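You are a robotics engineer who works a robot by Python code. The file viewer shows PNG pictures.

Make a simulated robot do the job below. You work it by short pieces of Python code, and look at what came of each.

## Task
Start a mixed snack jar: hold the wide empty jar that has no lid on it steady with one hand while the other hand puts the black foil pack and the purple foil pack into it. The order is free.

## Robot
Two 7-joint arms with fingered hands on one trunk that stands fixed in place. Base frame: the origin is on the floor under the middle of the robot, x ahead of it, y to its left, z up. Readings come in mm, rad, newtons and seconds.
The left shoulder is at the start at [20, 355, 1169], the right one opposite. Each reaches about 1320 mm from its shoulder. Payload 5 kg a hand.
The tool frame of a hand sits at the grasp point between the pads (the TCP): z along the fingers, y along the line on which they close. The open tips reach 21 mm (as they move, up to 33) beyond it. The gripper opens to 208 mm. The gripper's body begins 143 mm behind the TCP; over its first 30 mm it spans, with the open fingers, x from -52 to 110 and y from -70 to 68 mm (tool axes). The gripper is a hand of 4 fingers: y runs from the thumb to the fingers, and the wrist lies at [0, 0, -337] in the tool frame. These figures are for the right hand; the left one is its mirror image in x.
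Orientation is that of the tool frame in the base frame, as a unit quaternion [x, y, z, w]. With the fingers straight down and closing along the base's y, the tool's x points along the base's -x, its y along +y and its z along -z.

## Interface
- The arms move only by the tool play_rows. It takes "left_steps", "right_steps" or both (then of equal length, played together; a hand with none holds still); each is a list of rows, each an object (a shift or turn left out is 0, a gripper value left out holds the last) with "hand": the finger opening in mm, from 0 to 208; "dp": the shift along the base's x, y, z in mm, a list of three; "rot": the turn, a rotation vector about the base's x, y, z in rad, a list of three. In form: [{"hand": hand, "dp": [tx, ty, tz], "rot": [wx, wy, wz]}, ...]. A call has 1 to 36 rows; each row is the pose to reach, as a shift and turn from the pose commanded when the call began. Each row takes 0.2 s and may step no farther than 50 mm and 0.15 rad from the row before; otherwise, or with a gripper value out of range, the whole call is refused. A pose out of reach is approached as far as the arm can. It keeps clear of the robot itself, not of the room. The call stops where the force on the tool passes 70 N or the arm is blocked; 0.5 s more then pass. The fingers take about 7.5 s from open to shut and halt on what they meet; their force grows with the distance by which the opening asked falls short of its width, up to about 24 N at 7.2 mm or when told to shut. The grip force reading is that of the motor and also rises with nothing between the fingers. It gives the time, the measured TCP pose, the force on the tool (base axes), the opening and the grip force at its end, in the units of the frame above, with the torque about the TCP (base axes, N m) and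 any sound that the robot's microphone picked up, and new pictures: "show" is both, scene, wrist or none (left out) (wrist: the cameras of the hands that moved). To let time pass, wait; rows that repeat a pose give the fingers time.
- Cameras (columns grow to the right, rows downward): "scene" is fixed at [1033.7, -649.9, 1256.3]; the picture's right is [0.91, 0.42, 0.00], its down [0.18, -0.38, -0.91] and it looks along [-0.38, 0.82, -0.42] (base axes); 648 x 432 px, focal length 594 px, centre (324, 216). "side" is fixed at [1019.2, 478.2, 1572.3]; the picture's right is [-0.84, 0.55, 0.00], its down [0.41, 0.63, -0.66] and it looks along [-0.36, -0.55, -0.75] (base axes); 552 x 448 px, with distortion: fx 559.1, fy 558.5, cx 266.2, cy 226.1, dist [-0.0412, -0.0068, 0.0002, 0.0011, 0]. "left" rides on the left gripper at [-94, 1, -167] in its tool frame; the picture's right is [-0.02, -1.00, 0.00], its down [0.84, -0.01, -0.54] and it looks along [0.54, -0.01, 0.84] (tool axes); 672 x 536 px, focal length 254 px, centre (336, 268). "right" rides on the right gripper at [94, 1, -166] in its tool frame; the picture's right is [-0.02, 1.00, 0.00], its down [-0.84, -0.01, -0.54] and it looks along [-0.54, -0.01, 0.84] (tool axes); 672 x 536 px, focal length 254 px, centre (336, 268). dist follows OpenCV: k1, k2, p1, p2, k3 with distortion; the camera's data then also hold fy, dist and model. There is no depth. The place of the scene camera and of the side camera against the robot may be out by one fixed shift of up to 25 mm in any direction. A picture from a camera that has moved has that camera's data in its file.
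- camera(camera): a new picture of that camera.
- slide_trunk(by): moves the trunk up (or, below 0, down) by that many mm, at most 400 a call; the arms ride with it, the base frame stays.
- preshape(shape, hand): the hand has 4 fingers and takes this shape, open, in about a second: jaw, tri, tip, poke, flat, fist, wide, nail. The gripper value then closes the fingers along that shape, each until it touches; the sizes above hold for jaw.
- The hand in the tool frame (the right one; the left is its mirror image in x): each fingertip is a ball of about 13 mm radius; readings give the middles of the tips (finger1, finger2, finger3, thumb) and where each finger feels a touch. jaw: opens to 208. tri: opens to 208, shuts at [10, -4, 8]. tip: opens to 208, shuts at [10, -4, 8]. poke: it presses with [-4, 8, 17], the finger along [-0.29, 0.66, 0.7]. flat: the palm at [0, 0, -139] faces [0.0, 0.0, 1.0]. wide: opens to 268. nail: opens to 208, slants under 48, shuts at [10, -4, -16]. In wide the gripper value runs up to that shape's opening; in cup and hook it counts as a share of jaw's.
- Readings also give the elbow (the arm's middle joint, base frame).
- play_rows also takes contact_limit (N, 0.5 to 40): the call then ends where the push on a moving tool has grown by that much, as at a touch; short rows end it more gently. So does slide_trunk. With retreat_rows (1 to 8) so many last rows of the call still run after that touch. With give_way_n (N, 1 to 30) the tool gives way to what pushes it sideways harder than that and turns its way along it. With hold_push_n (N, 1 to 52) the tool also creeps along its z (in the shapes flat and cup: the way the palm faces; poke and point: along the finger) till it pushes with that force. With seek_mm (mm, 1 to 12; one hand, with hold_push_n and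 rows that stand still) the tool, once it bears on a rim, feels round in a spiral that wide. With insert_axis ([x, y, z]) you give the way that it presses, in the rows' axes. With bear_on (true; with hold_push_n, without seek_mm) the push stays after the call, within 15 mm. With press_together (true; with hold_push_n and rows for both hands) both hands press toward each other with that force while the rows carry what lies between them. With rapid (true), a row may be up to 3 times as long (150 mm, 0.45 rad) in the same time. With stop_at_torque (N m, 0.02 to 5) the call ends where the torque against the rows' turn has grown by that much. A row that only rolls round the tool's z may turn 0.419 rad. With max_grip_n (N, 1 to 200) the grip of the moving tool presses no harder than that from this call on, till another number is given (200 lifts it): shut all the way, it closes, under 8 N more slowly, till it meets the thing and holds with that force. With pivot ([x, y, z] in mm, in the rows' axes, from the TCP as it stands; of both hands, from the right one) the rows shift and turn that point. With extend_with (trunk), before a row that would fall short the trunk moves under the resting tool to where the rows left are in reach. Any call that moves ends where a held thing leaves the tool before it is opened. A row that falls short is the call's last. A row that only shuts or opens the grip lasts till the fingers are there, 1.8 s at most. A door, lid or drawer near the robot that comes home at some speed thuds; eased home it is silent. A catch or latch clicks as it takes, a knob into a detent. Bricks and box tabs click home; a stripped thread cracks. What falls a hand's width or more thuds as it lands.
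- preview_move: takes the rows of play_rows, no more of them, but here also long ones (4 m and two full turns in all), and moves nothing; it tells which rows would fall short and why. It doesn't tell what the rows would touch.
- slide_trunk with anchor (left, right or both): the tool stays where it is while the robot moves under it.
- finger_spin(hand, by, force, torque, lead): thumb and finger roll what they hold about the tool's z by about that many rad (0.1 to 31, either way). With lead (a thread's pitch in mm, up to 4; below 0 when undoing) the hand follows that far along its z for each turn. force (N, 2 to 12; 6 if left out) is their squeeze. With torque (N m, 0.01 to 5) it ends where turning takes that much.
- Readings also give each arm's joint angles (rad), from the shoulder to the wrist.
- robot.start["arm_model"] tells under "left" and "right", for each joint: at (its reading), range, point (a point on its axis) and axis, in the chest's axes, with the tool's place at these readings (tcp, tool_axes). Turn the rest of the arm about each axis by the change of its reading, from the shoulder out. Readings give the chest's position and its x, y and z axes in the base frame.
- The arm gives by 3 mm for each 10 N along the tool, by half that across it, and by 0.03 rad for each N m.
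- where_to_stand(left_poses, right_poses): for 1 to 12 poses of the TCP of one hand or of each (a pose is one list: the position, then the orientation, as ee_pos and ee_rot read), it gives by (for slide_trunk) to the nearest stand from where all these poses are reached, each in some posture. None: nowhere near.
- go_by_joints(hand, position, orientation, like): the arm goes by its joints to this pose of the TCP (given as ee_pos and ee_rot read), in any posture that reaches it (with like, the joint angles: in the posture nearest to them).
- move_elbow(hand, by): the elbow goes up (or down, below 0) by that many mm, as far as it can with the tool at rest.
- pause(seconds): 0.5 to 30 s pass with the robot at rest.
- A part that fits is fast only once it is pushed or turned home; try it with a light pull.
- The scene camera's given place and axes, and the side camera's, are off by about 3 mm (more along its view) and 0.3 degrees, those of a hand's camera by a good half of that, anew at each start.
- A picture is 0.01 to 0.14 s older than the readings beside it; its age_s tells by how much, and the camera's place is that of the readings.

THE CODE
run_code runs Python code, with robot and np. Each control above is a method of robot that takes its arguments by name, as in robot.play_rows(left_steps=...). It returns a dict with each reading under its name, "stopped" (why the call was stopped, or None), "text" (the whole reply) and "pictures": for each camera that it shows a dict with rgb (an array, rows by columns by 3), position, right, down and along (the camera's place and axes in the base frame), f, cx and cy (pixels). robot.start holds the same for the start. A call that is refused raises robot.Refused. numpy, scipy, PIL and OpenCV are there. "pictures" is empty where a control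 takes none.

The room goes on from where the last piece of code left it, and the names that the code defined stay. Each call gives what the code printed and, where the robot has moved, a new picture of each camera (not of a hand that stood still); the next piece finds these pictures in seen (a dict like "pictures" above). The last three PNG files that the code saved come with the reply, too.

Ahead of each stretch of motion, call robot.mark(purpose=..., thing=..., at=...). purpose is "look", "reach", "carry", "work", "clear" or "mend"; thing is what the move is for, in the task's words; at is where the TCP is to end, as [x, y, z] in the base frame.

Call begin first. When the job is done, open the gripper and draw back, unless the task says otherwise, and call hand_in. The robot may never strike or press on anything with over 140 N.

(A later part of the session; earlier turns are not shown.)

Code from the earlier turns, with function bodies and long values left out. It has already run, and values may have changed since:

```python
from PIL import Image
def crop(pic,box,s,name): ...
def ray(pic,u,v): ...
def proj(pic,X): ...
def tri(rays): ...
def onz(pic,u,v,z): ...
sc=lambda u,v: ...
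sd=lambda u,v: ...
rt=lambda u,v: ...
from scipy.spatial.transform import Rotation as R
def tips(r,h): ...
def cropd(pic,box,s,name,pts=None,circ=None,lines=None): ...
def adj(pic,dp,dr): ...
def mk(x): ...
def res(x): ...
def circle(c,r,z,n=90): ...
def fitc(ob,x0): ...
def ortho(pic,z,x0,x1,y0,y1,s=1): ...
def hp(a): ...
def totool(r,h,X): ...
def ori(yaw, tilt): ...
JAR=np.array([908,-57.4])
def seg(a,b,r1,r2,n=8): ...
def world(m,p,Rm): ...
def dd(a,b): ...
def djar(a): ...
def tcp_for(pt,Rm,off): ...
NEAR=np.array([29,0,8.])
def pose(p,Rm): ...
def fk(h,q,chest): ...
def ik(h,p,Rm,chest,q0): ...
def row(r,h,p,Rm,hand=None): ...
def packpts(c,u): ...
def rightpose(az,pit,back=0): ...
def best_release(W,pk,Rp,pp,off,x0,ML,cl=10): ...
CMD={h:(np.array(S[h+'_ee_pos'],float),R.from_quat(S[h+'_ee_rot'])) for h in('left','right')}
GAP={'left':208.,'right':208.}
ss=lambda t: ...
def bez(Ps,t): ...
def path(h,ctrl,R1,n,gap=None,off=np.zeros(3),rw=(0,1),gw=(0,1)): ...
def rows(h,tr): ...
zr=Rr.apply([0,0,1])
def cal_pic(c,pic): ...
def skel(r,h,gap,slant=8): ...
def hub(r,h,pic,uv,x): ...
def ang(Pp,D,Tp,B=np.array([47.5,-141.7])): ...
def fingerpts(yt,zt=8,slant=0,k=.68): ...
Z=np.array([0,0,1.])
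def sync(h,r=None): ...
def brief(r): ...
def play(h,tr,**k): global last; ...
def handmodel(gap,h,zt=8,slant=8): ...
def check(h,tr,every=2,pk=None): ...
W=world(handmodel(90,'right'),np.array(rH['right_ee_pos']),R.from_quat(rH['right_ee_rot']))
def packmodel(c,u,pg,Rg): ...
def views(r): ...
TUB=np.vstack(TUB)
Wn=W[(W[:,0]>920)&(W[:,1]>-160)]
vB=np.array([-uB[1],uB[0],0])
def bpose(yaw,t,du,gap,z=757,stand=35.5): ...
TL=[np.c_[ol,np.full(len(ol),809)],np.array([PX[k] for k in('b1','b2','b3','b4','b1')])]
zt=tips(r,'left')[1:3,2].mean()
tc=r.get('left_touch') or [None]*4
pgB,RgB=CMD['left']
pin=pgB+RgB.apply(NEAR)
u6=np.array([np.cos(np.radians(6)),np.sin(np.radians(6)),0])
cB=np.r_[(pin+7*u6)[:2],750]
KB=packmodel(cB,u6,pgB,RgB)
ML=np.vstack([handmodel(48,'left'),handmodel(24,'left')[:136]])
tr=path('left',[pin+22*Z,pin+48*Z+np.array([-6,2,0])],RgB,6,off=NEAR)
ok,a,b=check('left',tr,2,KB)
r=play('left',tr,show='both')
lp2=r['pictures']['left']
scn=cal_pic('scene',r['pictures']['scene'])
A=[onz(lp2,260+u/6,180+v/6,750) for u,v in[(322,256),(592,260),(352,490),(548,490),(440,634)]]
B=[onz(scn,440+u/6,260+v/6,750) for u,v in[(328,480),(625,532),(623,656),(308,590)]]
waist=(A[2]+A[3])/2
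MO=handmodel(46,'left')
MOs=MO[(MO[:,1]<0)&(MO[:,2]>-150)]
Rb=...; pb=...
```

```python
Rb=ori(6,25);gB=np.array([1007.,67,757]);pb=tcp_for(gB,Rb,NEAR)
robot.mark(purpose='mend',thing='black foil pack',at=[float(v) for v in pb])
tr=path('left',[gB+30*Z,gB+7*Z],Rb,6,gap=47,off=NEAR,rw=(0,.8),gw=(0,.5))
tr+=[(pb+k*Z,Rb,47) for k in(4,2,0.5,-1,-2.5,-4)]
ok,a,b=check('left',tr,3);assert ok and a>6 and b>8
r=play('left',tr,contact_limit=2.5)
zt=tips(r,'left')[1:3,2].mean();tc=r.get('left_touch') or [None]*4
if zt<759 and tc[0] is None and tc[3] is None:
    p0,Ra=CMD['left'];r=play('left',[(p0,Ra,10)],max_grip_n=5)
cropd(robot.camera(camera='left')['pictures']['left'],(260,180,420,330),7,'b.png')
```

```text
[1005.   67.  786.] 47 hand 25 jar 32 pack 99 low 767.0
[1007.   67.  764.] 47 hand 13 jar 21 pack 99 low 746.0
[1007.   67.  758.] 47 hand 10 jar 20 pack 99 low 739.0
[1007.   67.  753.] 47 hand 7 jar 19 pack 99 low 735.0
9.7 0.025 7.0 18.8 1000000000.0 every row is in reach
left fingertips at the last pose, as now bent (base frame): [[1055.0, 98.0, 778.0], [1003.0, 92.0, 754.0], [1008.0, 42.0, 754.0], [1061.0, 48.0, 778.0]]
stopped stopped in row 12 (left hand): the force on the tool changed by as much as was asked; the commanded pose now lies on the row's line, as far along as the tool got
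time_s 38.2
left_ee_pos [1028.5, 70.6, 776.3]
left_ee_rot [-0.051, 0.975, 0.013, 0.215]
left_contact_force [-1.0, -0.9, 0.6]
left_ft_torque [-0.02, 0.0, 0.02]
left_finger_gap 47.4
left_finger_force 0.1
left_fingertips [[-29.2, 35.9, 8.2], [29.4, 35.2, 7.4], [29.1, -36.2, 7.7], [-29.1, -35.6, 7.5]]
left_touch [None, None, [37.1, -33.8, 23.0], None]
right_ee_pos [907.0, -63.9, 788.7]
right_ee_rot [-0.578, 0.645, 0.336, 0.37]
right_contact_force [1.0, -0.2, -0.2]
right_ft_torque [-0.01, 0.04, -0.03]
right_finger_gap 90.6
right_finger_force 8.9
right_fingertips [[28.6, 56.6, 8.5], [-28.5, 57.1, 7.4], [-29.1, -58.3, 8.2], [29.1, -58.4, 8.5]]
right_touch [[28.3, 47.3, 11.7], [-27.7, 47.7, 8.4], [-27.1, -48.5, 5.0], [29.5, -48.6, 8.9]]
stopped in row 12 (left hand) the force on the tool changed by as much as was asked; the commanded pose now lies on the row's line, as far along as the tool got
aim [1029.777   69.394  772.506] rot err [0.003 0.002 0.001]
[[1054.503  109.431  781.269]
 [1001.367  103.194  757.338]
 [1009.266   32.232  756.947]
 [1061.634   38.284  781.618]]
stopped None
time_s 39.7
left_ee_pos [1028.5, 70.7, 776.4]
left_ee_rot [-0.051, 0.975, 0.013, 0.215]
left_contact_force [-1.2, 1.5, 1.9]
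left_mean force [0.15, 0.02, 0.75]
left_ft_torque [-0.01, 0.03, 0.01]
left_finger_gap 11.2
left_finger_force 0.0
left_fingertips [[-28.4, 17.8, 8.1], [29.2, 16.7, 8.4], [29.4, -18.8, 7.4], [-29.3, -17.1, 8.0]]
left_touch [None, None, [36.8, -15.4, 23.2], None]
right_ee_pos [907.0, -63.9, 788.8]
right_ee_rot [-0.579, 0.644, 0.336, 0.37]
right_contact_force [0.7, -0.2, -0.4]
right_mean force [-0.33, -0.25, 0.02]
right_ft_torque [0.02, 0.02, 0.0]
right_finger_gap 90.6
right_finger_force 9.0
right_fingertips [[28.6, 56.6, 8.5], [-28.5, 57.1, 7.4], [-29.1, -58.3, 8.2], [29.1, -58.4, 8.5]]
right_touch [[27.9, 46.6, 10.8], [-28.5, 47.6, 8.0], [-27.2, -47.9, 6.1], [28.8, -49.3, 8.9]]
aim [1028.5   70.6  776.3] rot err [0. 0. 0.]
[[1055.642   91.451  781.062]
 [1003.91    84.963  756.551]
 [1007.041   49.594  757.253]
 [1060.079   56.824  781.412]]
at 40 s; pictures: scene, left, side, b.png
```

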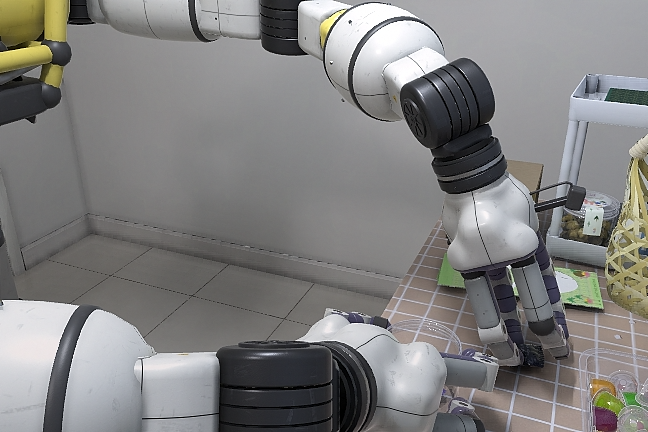

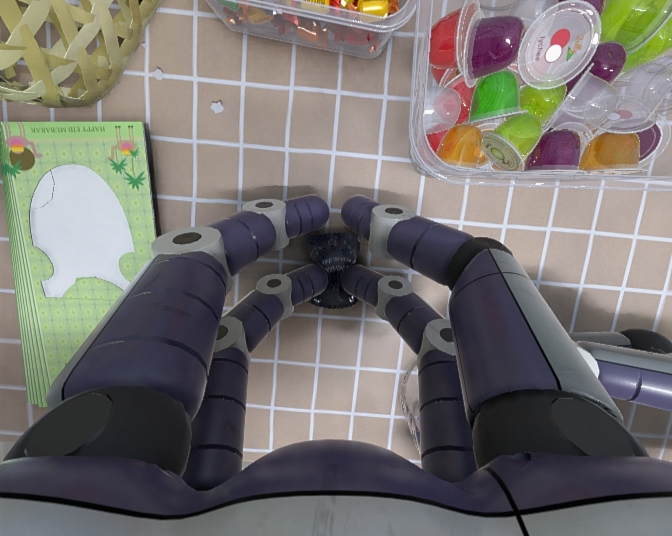

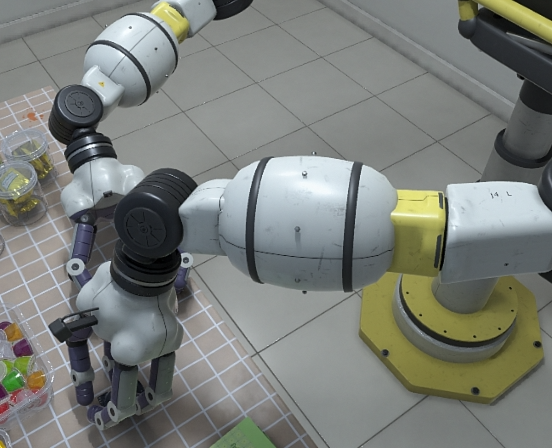

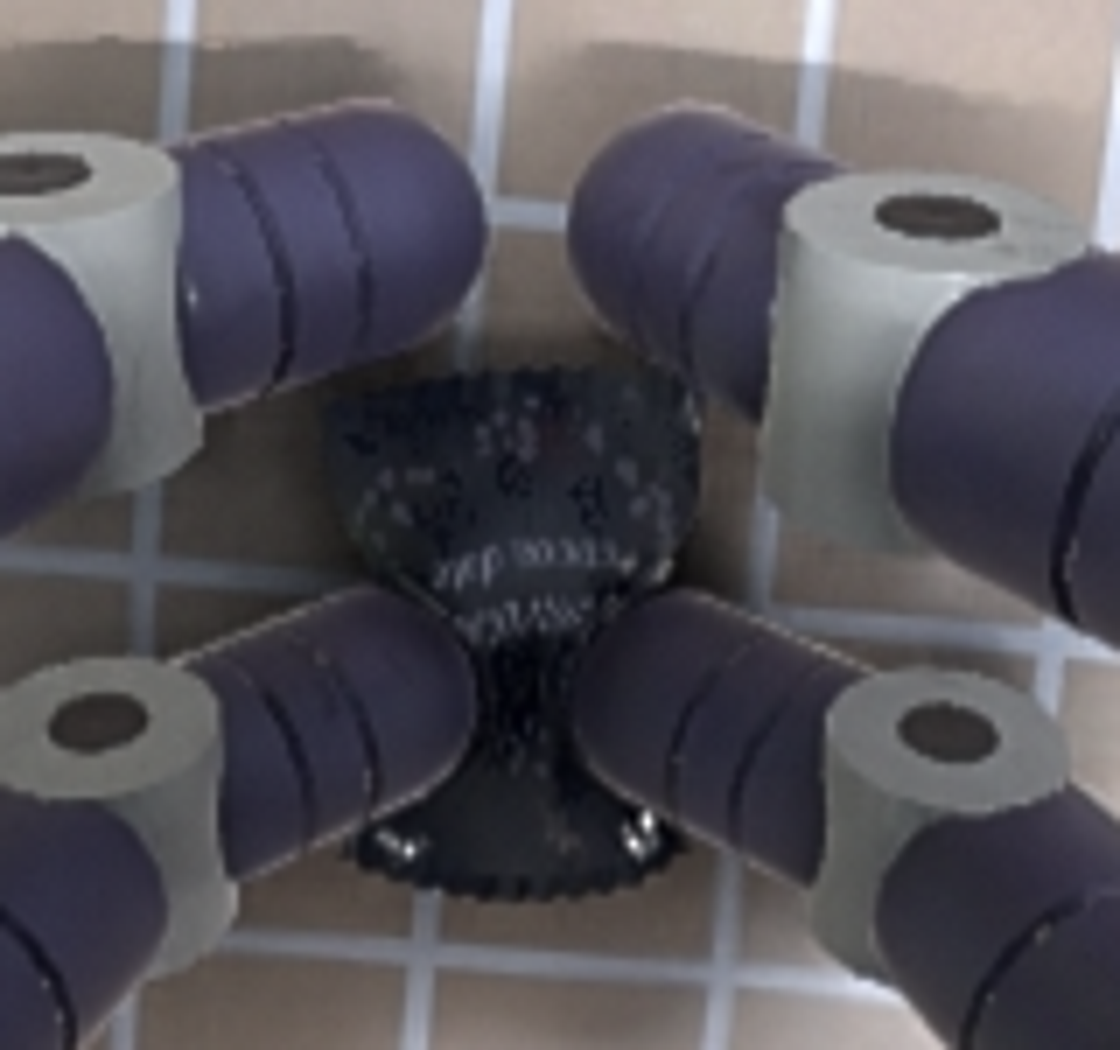

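```python
pgB,RgB=CMD['left'];pin=pgB+RgB.apply(NEAR)
cB=np.r_[(pin+6*u6)[:2],750];KB=packmodel(cB,u6,pgB,RgB)
tr=path('left',[pin+20*Z,pin+46*Z+np.array([-6,1,0])],RgB,7,off=NEAR)
ok,a,b=check('left',tr,3,KB);assert ok and a>7 and b>8
robot.mark(purpose='carry',thing='black foil pack',at=[float(v) for v in tcp_for(np.r_[JAR+[-6,2],842],ori(-18,16),NEAR)])
r=play('left',tr,show='both')
cropd(r['pictures']['left'],(260,180,420,330),6,'b.png');cropd(r['pictures']['scene'],(440,260,600,400),6,'c.png')
```

```text
[1005.   69.  774.] None hand 26 jar 29 pack 74 low 755.0
[1000.   69.  800.] None hand 40 jar 40 pack 72 low 782.0
9.9 0 18.0 25.5 72.2 every row is in reach
left fingertips at the last pose, as now bent (base frame): [[1050.0, 91.0, 828.0], [998.0, 86.0, 803.0], [1002.0, 49.0, 802.0], [1054.0, 56.0, 828.0]]
stopped None
time_s 41.7
left_ee_pos [1021.4, 70.2, 821.9]
left_ee_rot [-0.051, 0.975, 0.013, 0.215]
left_contact_force [-0.9, 0.1, -0.3]
left_ft_torque [0.01, 0.0, 0.03]
left_finger_gap 9.6
left_finger_force 0.0
left_fingertips [[-29.5, 17.8, 8.2], [30.2, 19.0, 8.8], [28.7, -18.0, 9.0], [-29.3, -17.9, 8.6]]
right_ee_pos [907.0, -63.9, 788.8]
right_ee_rot [-0.578, 0.645, 0.336, 0.37]
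right_contact_force [0.4, 0.1, -0.8]
right_ft_torque [0.0, 0.0, -0.01]
right_finger_gap 90.6
right_finger_force 9.0
right_fingertips [[28.6, 56.6, 8.5], [-28.5, 57.1, 7.4], [-29.1, -58.3, 8.2], [29.1, -58.4, 8.5]]
right_touch [[28.7, 46.7, 10.8], [-27.3, 46.6, 8.2], [-26.9, -47.9, 6.0], [28.9, -47.8, 8.4]]
aim [1022.5   71.7  822.4] rot err [0. 0. 0.]
[[1049.576   91.059  826.934]
 [ 995.833   86.675  801.276]
 [1001.158   50.031  801.599]
 [1053.314   55.557  826.365]]
at 42 s; pictures: scene, left, side, b.png, c.png
```

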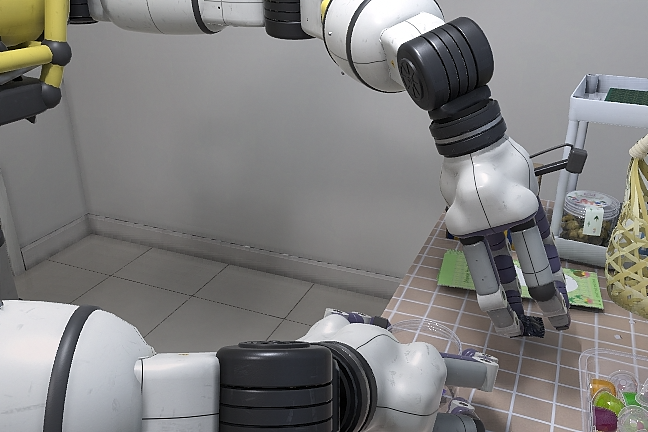

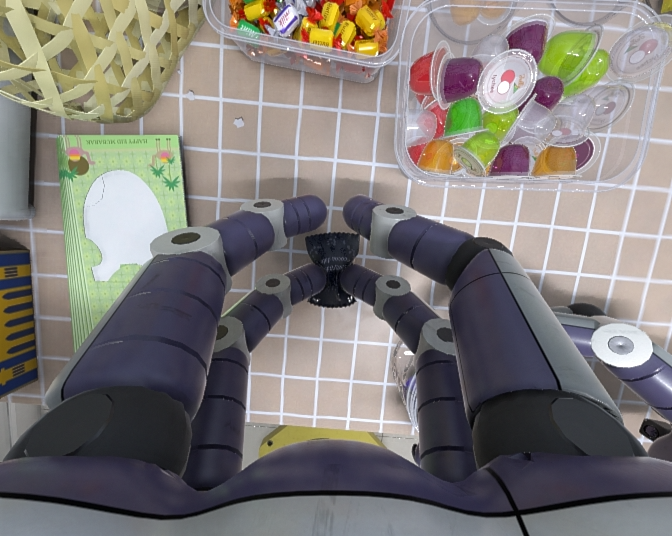

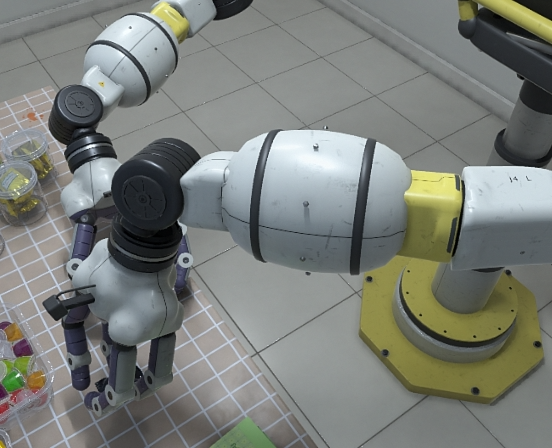

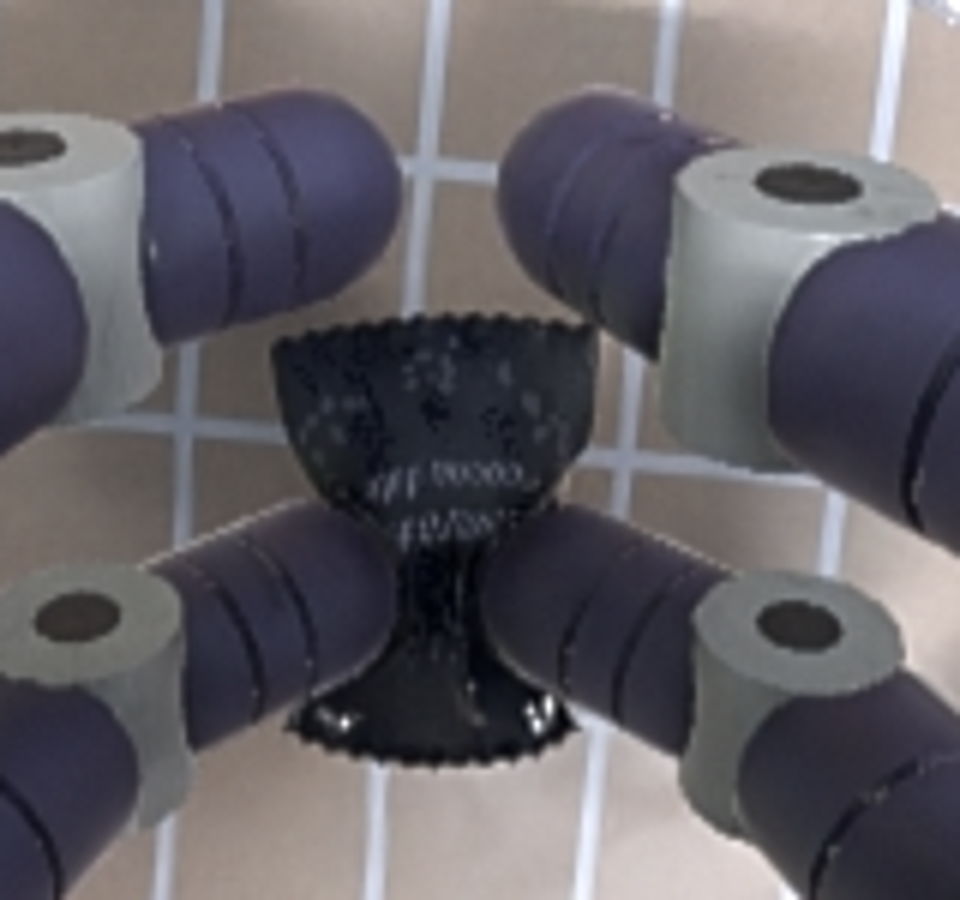

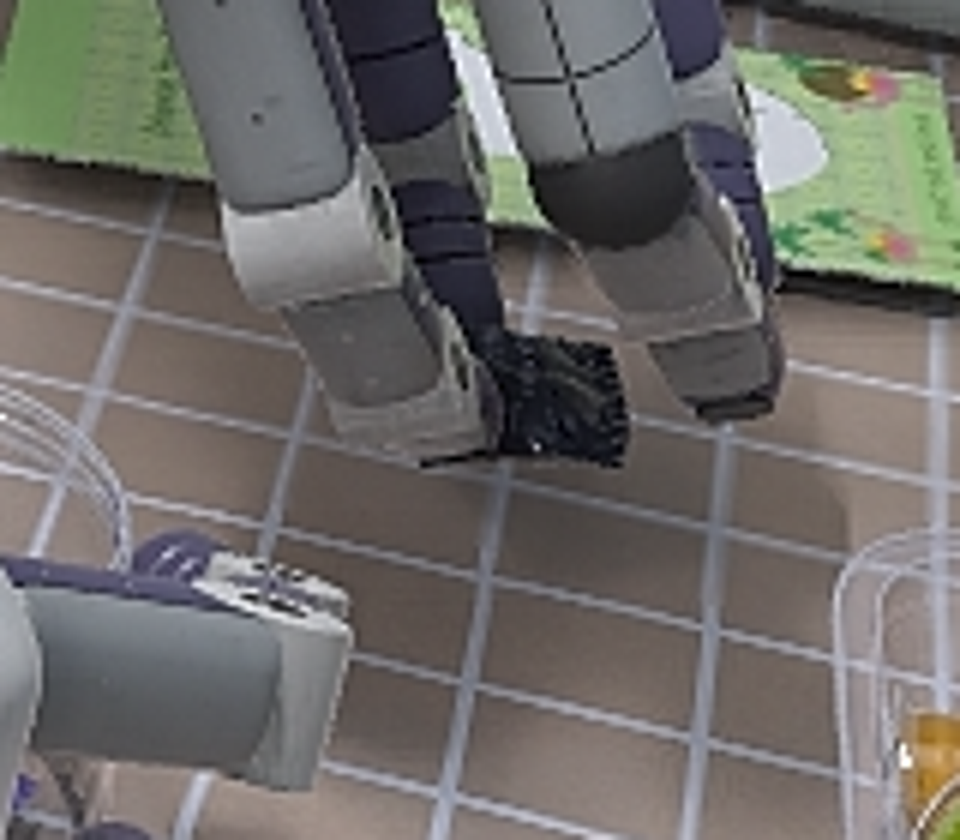

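```python
ML=np.vstack([handmodel(38,'left'),handmodel(10,'left')[:136]])
Rrel=ori(-16,17);uu=np.array([np.cos(np.radians(-16)),np.sin(np.radians(-16))]);rel=np.r_[JAR-6.5*uu+[0,1],839]
p=tcp_for(rel,Rrel,NEAR);L=world(ML,p,Rrel);K=world(KB,p,Rrel);print(dd(L,W),djar(L),djar(K),K[:,2].min(),K[:,:3].mean(0))
assert dd(L,W)>8 and djar(L)>4
pin=CMD['left'][0]+CMD['left'][1].apply(NEAR)
tr=path('left',[pin+np.array([-10,-5,68]),rel+np.array([0,0,55]),rel],Rrel,14,off=NEAR,rw=(.1,.85))
ok,a,b=check('left',tr,1,KB);assert ok and a>8 and b>4
robot.mark(purpose='carry',thing='black foil pack',at=[float(v) for v in tr[-1][0]])
r=play('left',tr,show='wrist')
views(r)
```

```text
10.929637761110097 5.485193356020741 8.031953914747547 826.978231826739 [906.543 -56.01  831.302]
[998.  68. 805.] None hand 41 jar 41 pack 70 low 787.0
[996.  66. 813.] None hand 44 jar 44 pack 68 low 795.0
[992.  62. 825.] None hand 46 jar 45 pack 62 low 806.0
[985.  53. 837.] None hand 47 jar 43 pack 52 low 819.0
[974.  41. 850.] None hand 47 jar 41 pack 41 low 831.0
[961.  24. 860.] None hand 47 jar 34 pack 35 low 841.0
[946.   5. 867.] None hand 43 jar 27 pack 30 low 848.0
[932. -14. 870.] None hand 42 jar 31 pack 29 low 851.0
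[920. -30. 868.] None hand 34 jar 28 pack 27 low 850.0
[911. -43. 863.] None hand 24 jar 25 pack 24 low 844.0
[905. -50. 855.] None hand 18 jar 24 pack 20 low 837.0
[903. -54. 847.] None hand 14 jar 20 pack 13 low 829.0
[902. -55. 841.] None hand 12 jar 15 pack 9 low 823.0
[902. -55. 839.] None hand 11 jar 13 pack 8 low 821.0
25.7 0.058 10.9 13.5 8.0 every row is in reach
left fingertips at the last pose, as now bent (base frame): [[961.0, -52.0, 857.0], [908.0, -36.0, 839.0], [898.0, -72.0, 839.0], [952.0, -87.0, 856.0]]
stopped None
time_s 44.9
left_ee_pos [928.2, -60.6, 855.2]
left_ee_rot [0.138, 0.98, -0.021, 0.144]
left_contact_force [-0.5, -0.1, -0.1]
left_ft_torque [0.06, -0.03, 0.0]
left_finger_gap 9.5
left_finger_force 0.2
left_fingertips [[-29.5, 17.8, 8.2], [30.2, 19.0, 8.8], [28.7, -18.0, 9.0], [-29.3, -17.9, 8.6]]
right_ee_pos [907.0, -63.9, 788.7]
right_ee_rot [-0.579, 0.644, 0.336, 0.37]
right_contact_force [0.2, -0.9, -0.6]
right_ft_torque [0.0, 0.05, 0.0]
right_finger_gap 90.6
right_finger_force 9.5
right_fingertips [[28.6, 56.6, 8.5], [-28.5, 57.1, 7.4], [-29.1, -58.3, 8.2], [29.1, -58.4, 8.5]]
right_touch [[28.4, 46.6, 10.7], [-27.9, 46.8, 8.5], [-27.0, -47.9, 5.5], [29.0, -49.1, 9.1]]
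aim [926.162 -61.608 855.129] rot err [-0.     0.005 -0.001]
[[962.539 -51.952 855.814]
 [908.083 -35.071 838.052]
 [899.294 -71.042 838.345]
 [952.6   -86.241 855.424]]
at 45 s; pictures: scene, left, side, b.png, c.png
```

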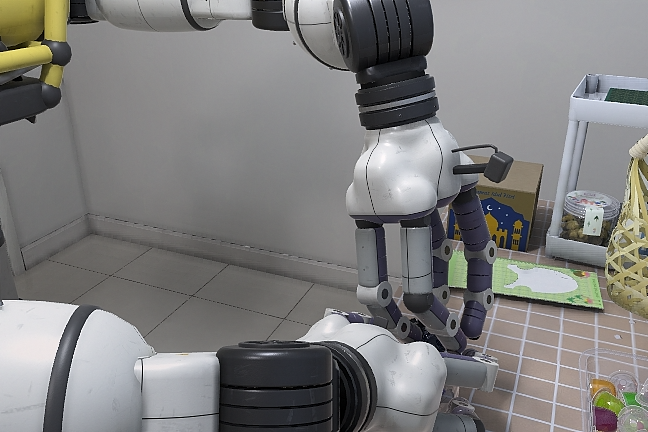

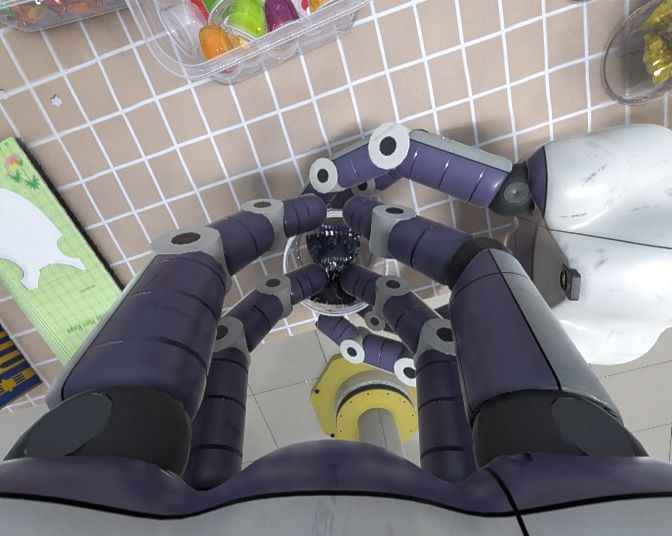

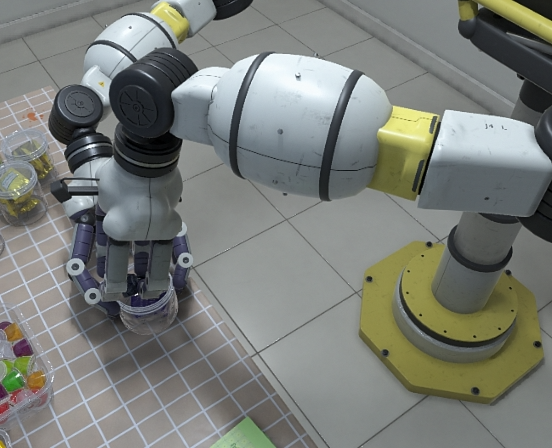

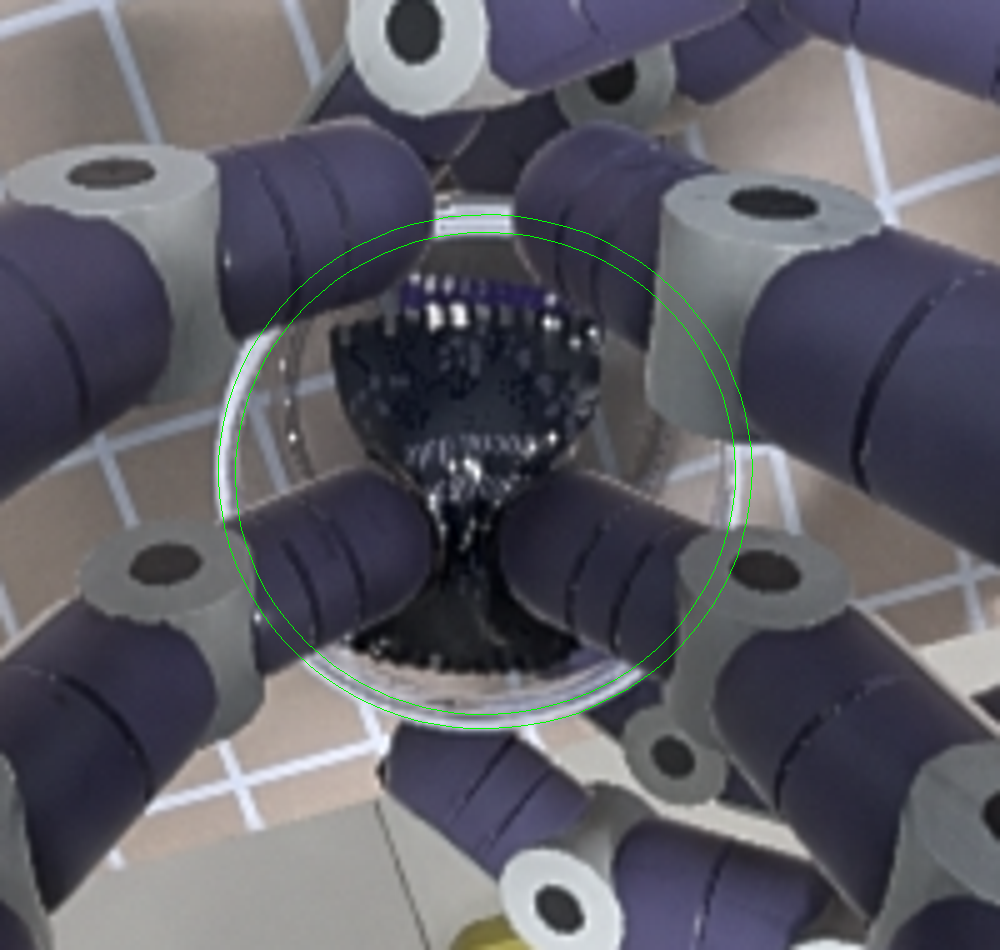

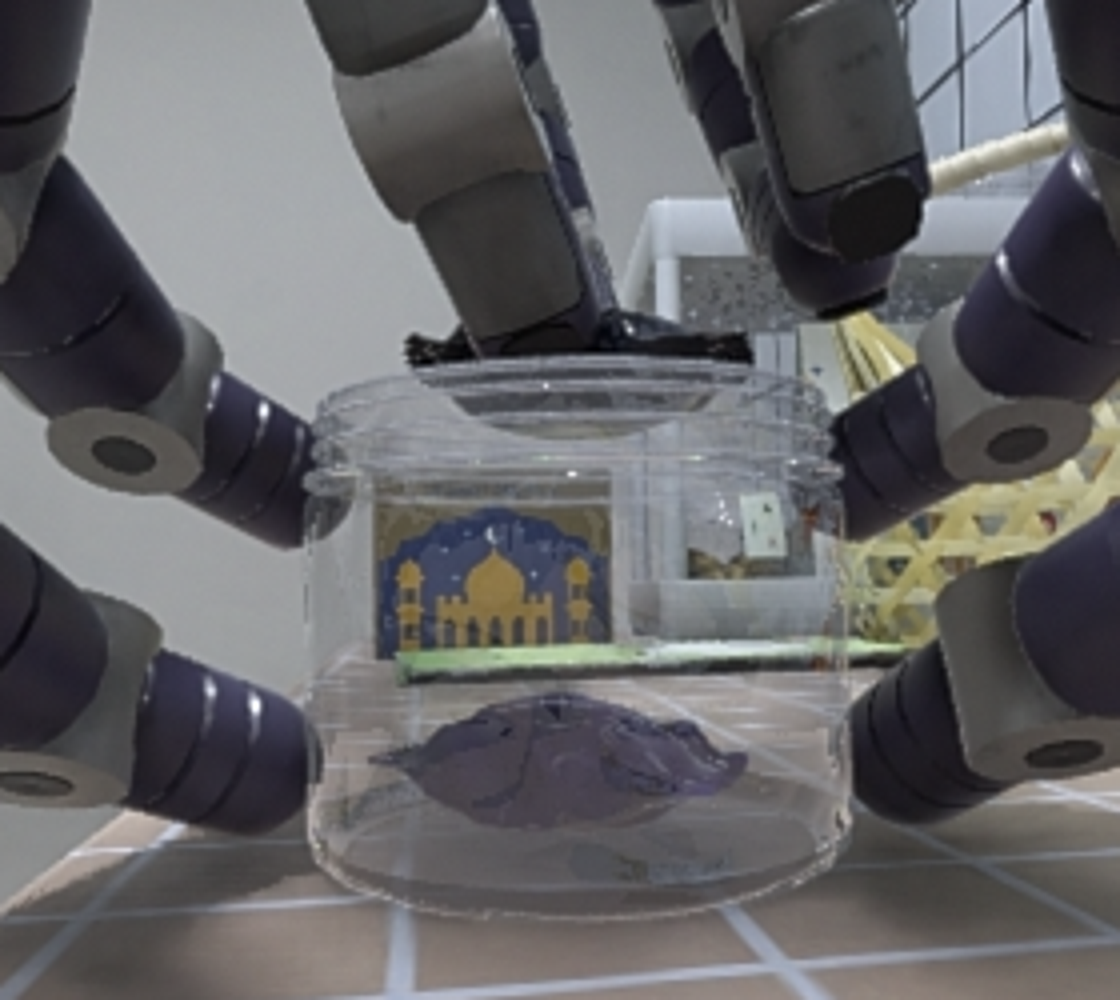

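```python
p0,Ra=CMD['left']
Rend=ori(-16,22);pend=np.array([810.,130,990])
robot.mark(purpose='clear',thing='black foil pack',at=[float(v) for v in pend])
r=play('left',[(p0,Ra,35)])
views(r)
```

```text
stopped None
time_s 45.6
left_ee_pos [928.3, -60.5, 855.4]
left_ee_rot [0.137, 0.98, -0.022, 0.145]
left_contact_force [-0.2, 0.6, 0.2]
left_mean force [0.06, 0.06, 0.11]
left_ft_torque [-0.03, 0.01, 0.01]
left_finger_gap 33.0
left_finger_force 0.1
left_fingertips [[-29.3, 29.9, 8.5], [29.1, 30.7, 9.1], [28.4, -30.3, 9.0], [-29.3, -30.2, 8.1]]
right_ee_pos [907.0, -63.9, 788.7]
right_ee_rot [-0.578, 0.645, 0.336, 0.37]
right_contact_force [0.3, 0.3, 0.3]
right_mean force [-0.26, 0.12, 0.17]
right_ft_torque [-0.03, 0.03, 0.01]
right_finger_gap 90.6
right_finger_force 9.0
right_fingertips [[28.6, 56.6, 8.5], [-28.5, 57.1, 7.4], [-29.1, -58.3, 8.2], [29.1, -58.4, 8.5]]
right_touch [[28.2, 47.5, 11.0], [-28.0, 46.3, 8.0], [-27.4, -48.2, 6.9], [28.2, -48.1, 9.4]]
aim [928.2 -60.6 855.2] rot err [-0.003 -0.002  0.002]
[[965.846 -40.13  855.662]
 [912.478 -24.112 838.147]
 [896.337 -82.939 838.653]
 [949.225 -97.884 856.248]]
at 46 s; pictures: scene, left, side, b.png, c.png
```

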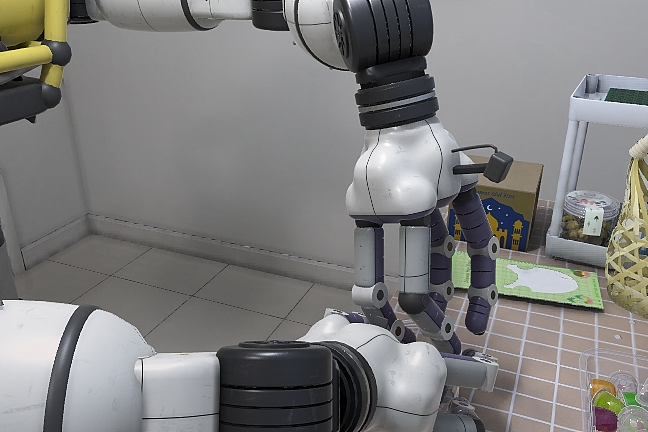

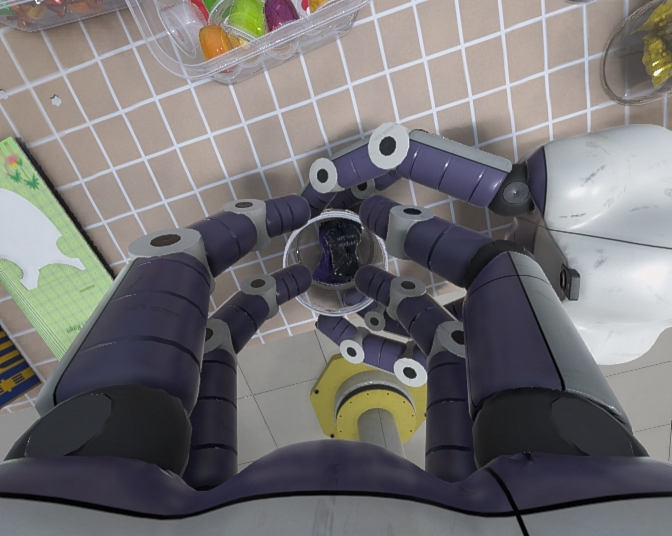

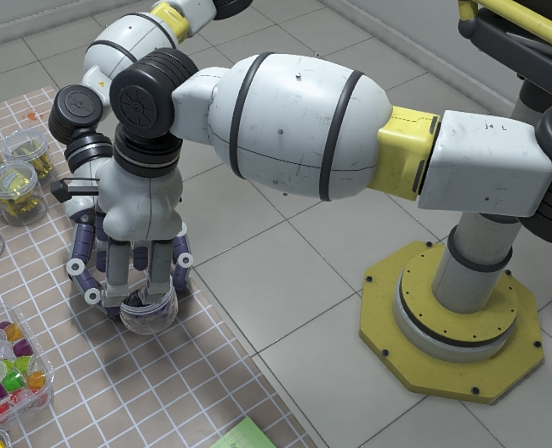

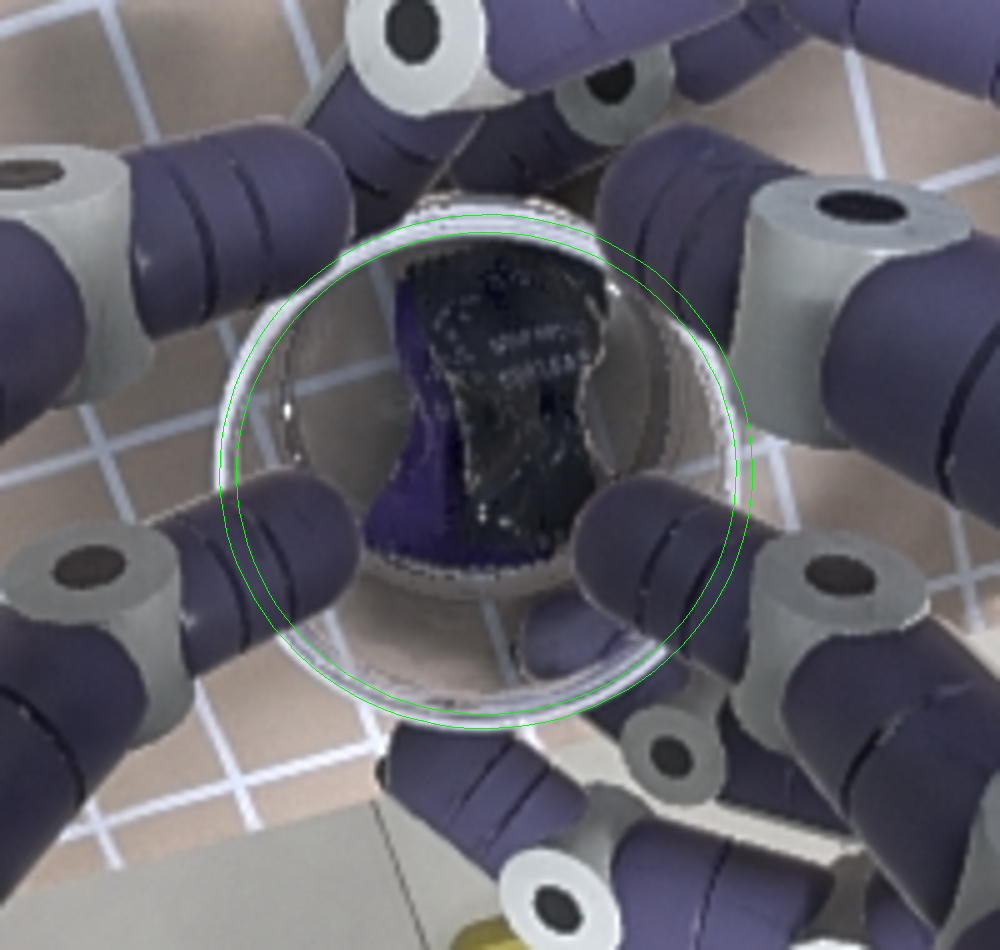

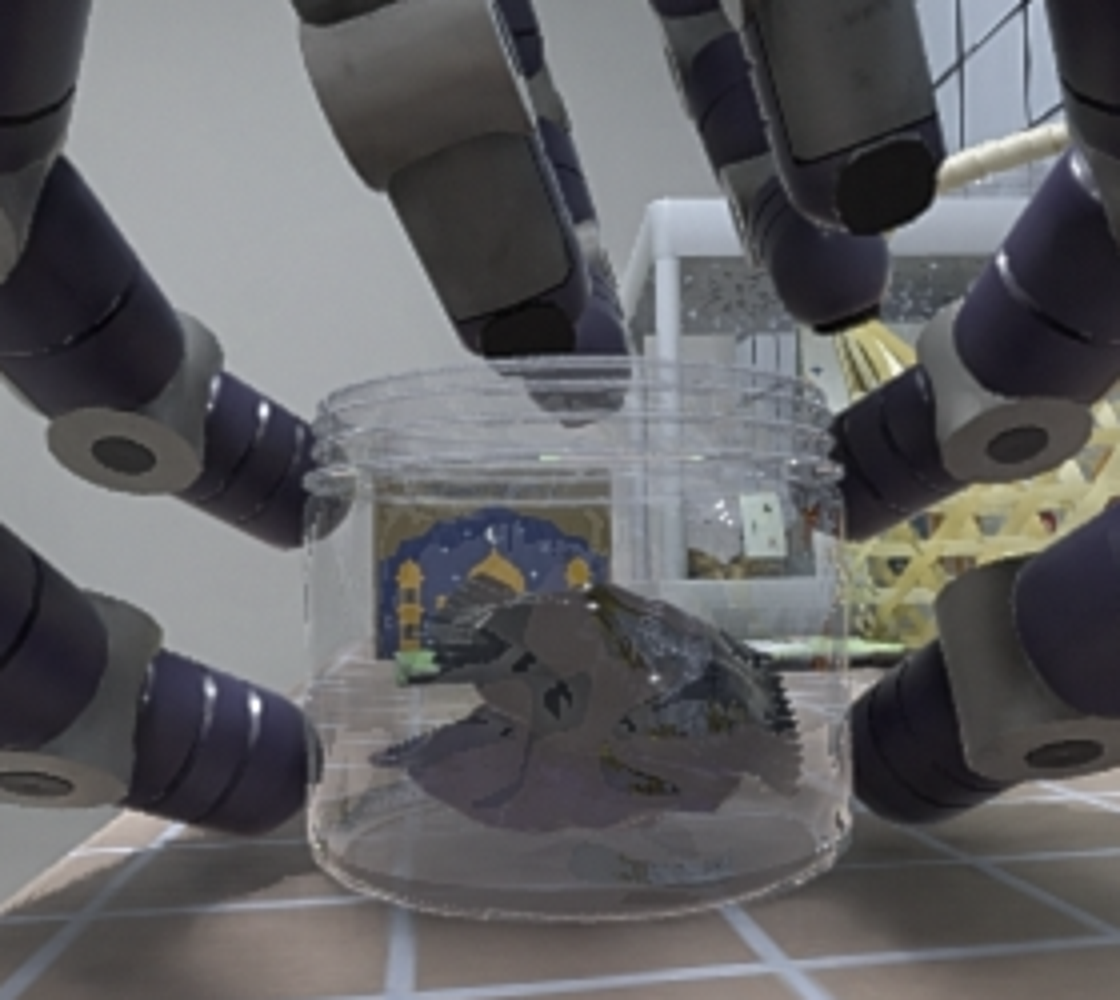

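```python
p0,Ra=CMD['left']
tr=path('left',[p0+np.array([-5,15,95]),pend],Ra,11,gap=85,gw=(.15,1))
ok,a,b=check('left',tr,3);assert ok and a>8 and b>4
r=play('left',tr)
assert not r['stopped']
CMD['right']=(np.array(r['right_ee_pos'],float),R.from_quat(r['right_ee_rot']));p0,Ra=CMD['right']
pe=p0-130*zr+np.array([-80,0,60])
GAP['right']=122
tr=[(p0,Ra,122)]+path('right',[p0-115*zr,pe],Ra,10,gap=150,gw=(0,.6))
print([round(djar(world(handmodel(g,'right'),p,Rm))) for p,Rm,g in tr])
pv=robot.preview_move(right_steps=rows('right',tr))['text'];assert 'every row is in reach' in pv
robot.mark(purpose='clear',thing='wide empty jar',at=[float(v) for v in pe])
r=play('right',tr,show='both')
JL=[circle(JAR,48,821),circle(JAR,48,742)]
cropd(cal_pic('side',robot.camera(camera='side')['pictures']['side']),(80,245,250,400),5,'b.png',None,None,JL)
rp=r['pictures']['right'];Image.fromarray(rp['rgb']).crop((180,60,400,240)).resize((1100,900),Image.BICUBIC).rotate(180).save('c.png')
```

```text
[898. -43. 872.] 42 hand 32 jar 32 pack 99 low 854.0
[863.  15. 929.] 58 hand 79 jar 91 pack 99 low 911.0
[804. 108. 967.] 74 hand 158 jar 159 pack 99 low 948.0
40.2 0 12.7 8.8 1000000000.0 every row is in reach
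left fingertips at the last pose, as now bent (base frame): [[847.0, 150.0, 990.0], [793.0, 166.0, 973.0], [777.0, 107.0, 974.0], [830.0, 92.0, 990.0]]
stopped None
time_s 48.7
left_ee_pos [810.2, 129.7, 991.6]
left_ee_rot [0.138, 0.98, -0.023, 0.145]
left_contact_force [-0.2, -0.4, -0.2]
left_ft_torque [-0.02, 0.01, -0.05]
left_finger_gap 83.7
left_finger_force 0.0
left_fingertips [[-29.1, 55.3, 9.0], [29.6, 55.7, 7.9], [28.6, -54.9, 9.1], [-28.9, -54.7, 9.6]]
right_ee_pos [907.0, -63.8, 788.7]
right_ee_rot [-0.578, 0.645, 0.336, 0.37]
right_contact_force [-0.2, 0.1, -1.1]
right_ft_torque [-0.01, 0.01, -0.01]
right_finger_gap 90.6
right_finger_force 9.3
right_fingertips [[28.6, 56.6, 8.5], [-28.5, 57.1, 7.4], [-29.1, -58.3, 8.2], [29.1, -58.4, 8.5]]
right_touch [[27.6, 47.6, 11.3], [-28.0, 47.1, 8.2], [-27.0, -47.4, 6.3], [29.5, -48.1, 9.1]]
aim [810. 130. 990.] rot err [-0.002  0.    -0.002]
[[854.78  174.403 991.155]
 [800.584 190.351 975.167]
 [771.215  83.711 974.868]
 [824.306  68.706 991.078]]
[12, 14, 15, 20, 34, 51, 62, 72, 82, 88, 90]
stopped None
time_s 52.1
left_ee_pos [810.4, 130.0, 991.8]
left_ee_rot [0.137, 0.98, -0.022, 0.145]
left_contact_force [0.6, -0.5, 0.4]
left_ft_torque [-0.02, 0.02, -0.03]
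left_finger_gap 83.7
left_finger_force 0.1
left_fingertips [[-29.1, 55.3, 9.0], [29.6, 55.7, 7.9], [28.6, -54.9, 9.1], [-28.9, -54.7, 9.6]]
right_ee_pos [813.4, -176.8, 913.7]
right_ee_rot [-0.578, 0.646, 0.334, 0.371]
right_contact_force [-0.4, 0.5, -0.4]
right_ft_torque [-0.02, -0.01, 0.01]
right_finger_gap 147.2
right_finger_force 0.0
right_fingertips [[28.9, 87.4, 8.0], [-28.9, 88.1, 8.5], [-29.1, -87.0, 7.9], [28.8, -86.5, 7.5]]
aim [ 815.232 -175.767  913.7  ] rot err [-0.002 -0.003 -0.003]
[[ 725.618 -174.783  884.92 ]
 [ 728.27  -145.455  934.664]
 [ 902.277 -165.001  934.674]
 [ 898.436 -194.162  884.797]]
at 52 s; pictures: scene, right, left, side, b.png, c.png
```

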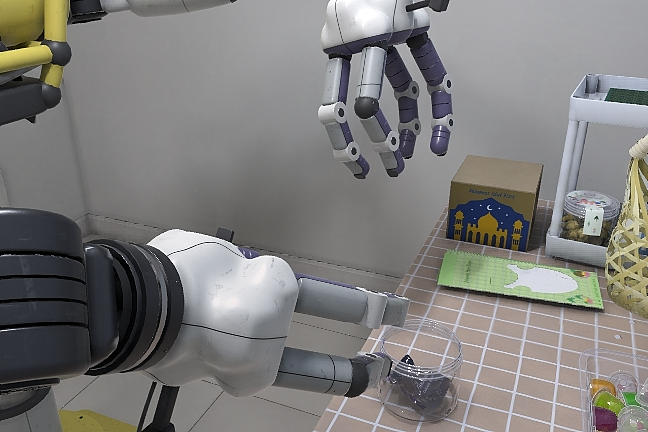

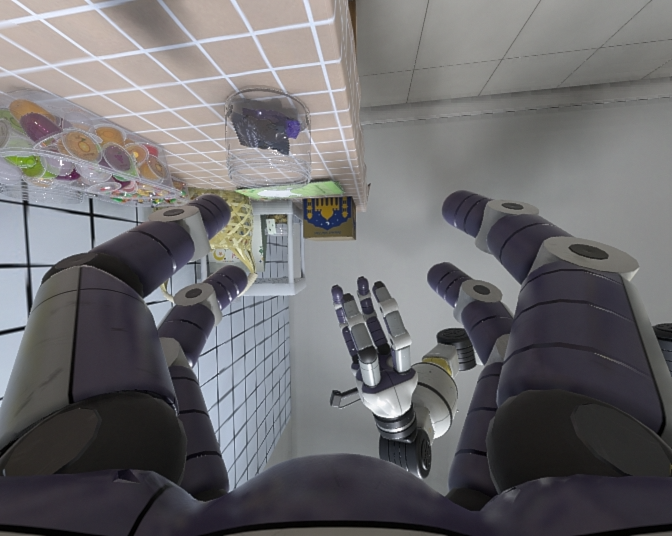

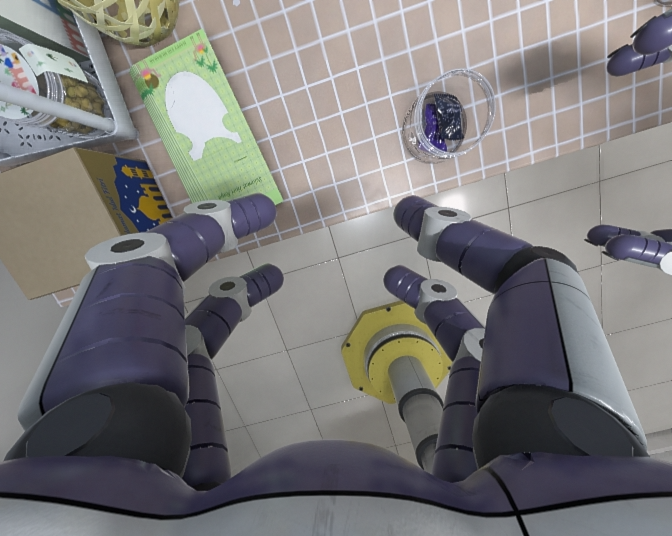

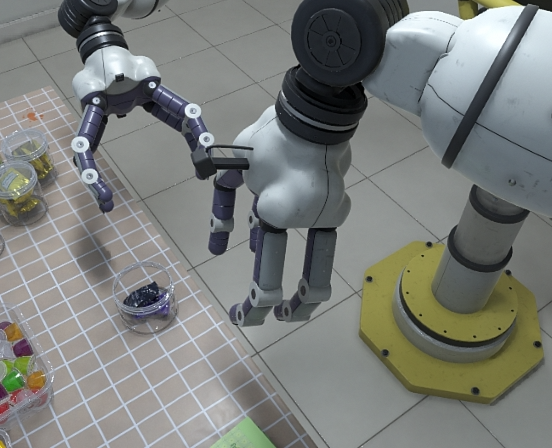

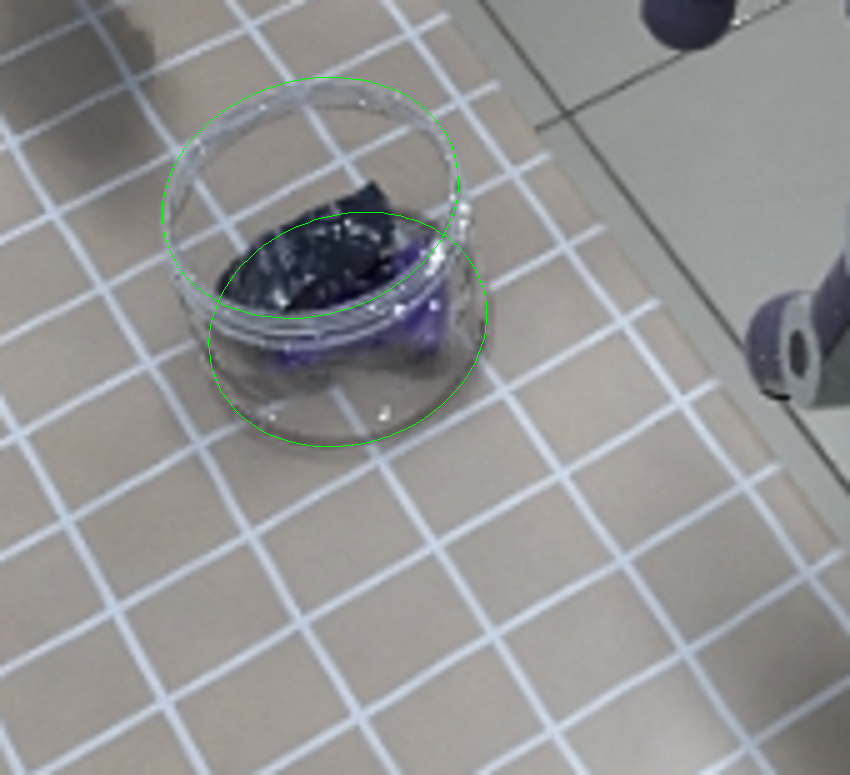

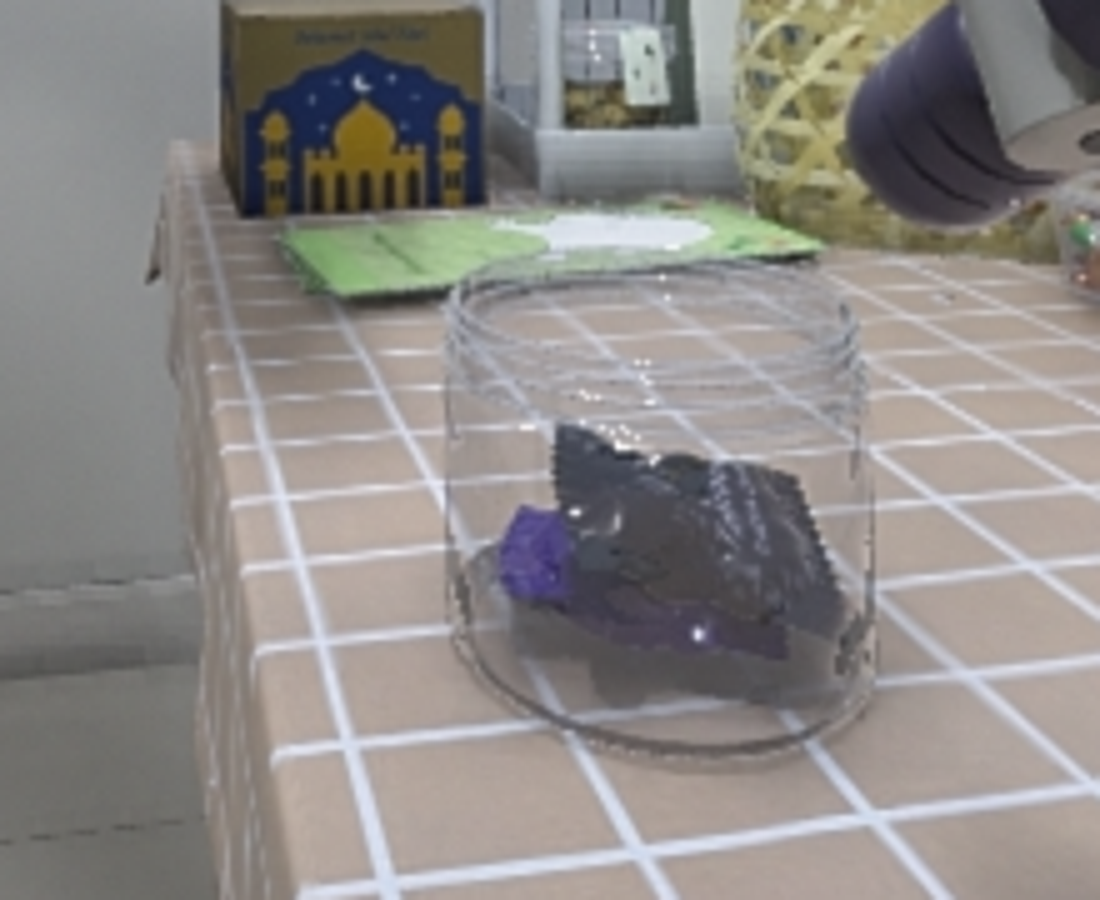

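Request:
hand_in()

```text
Handed in.
```

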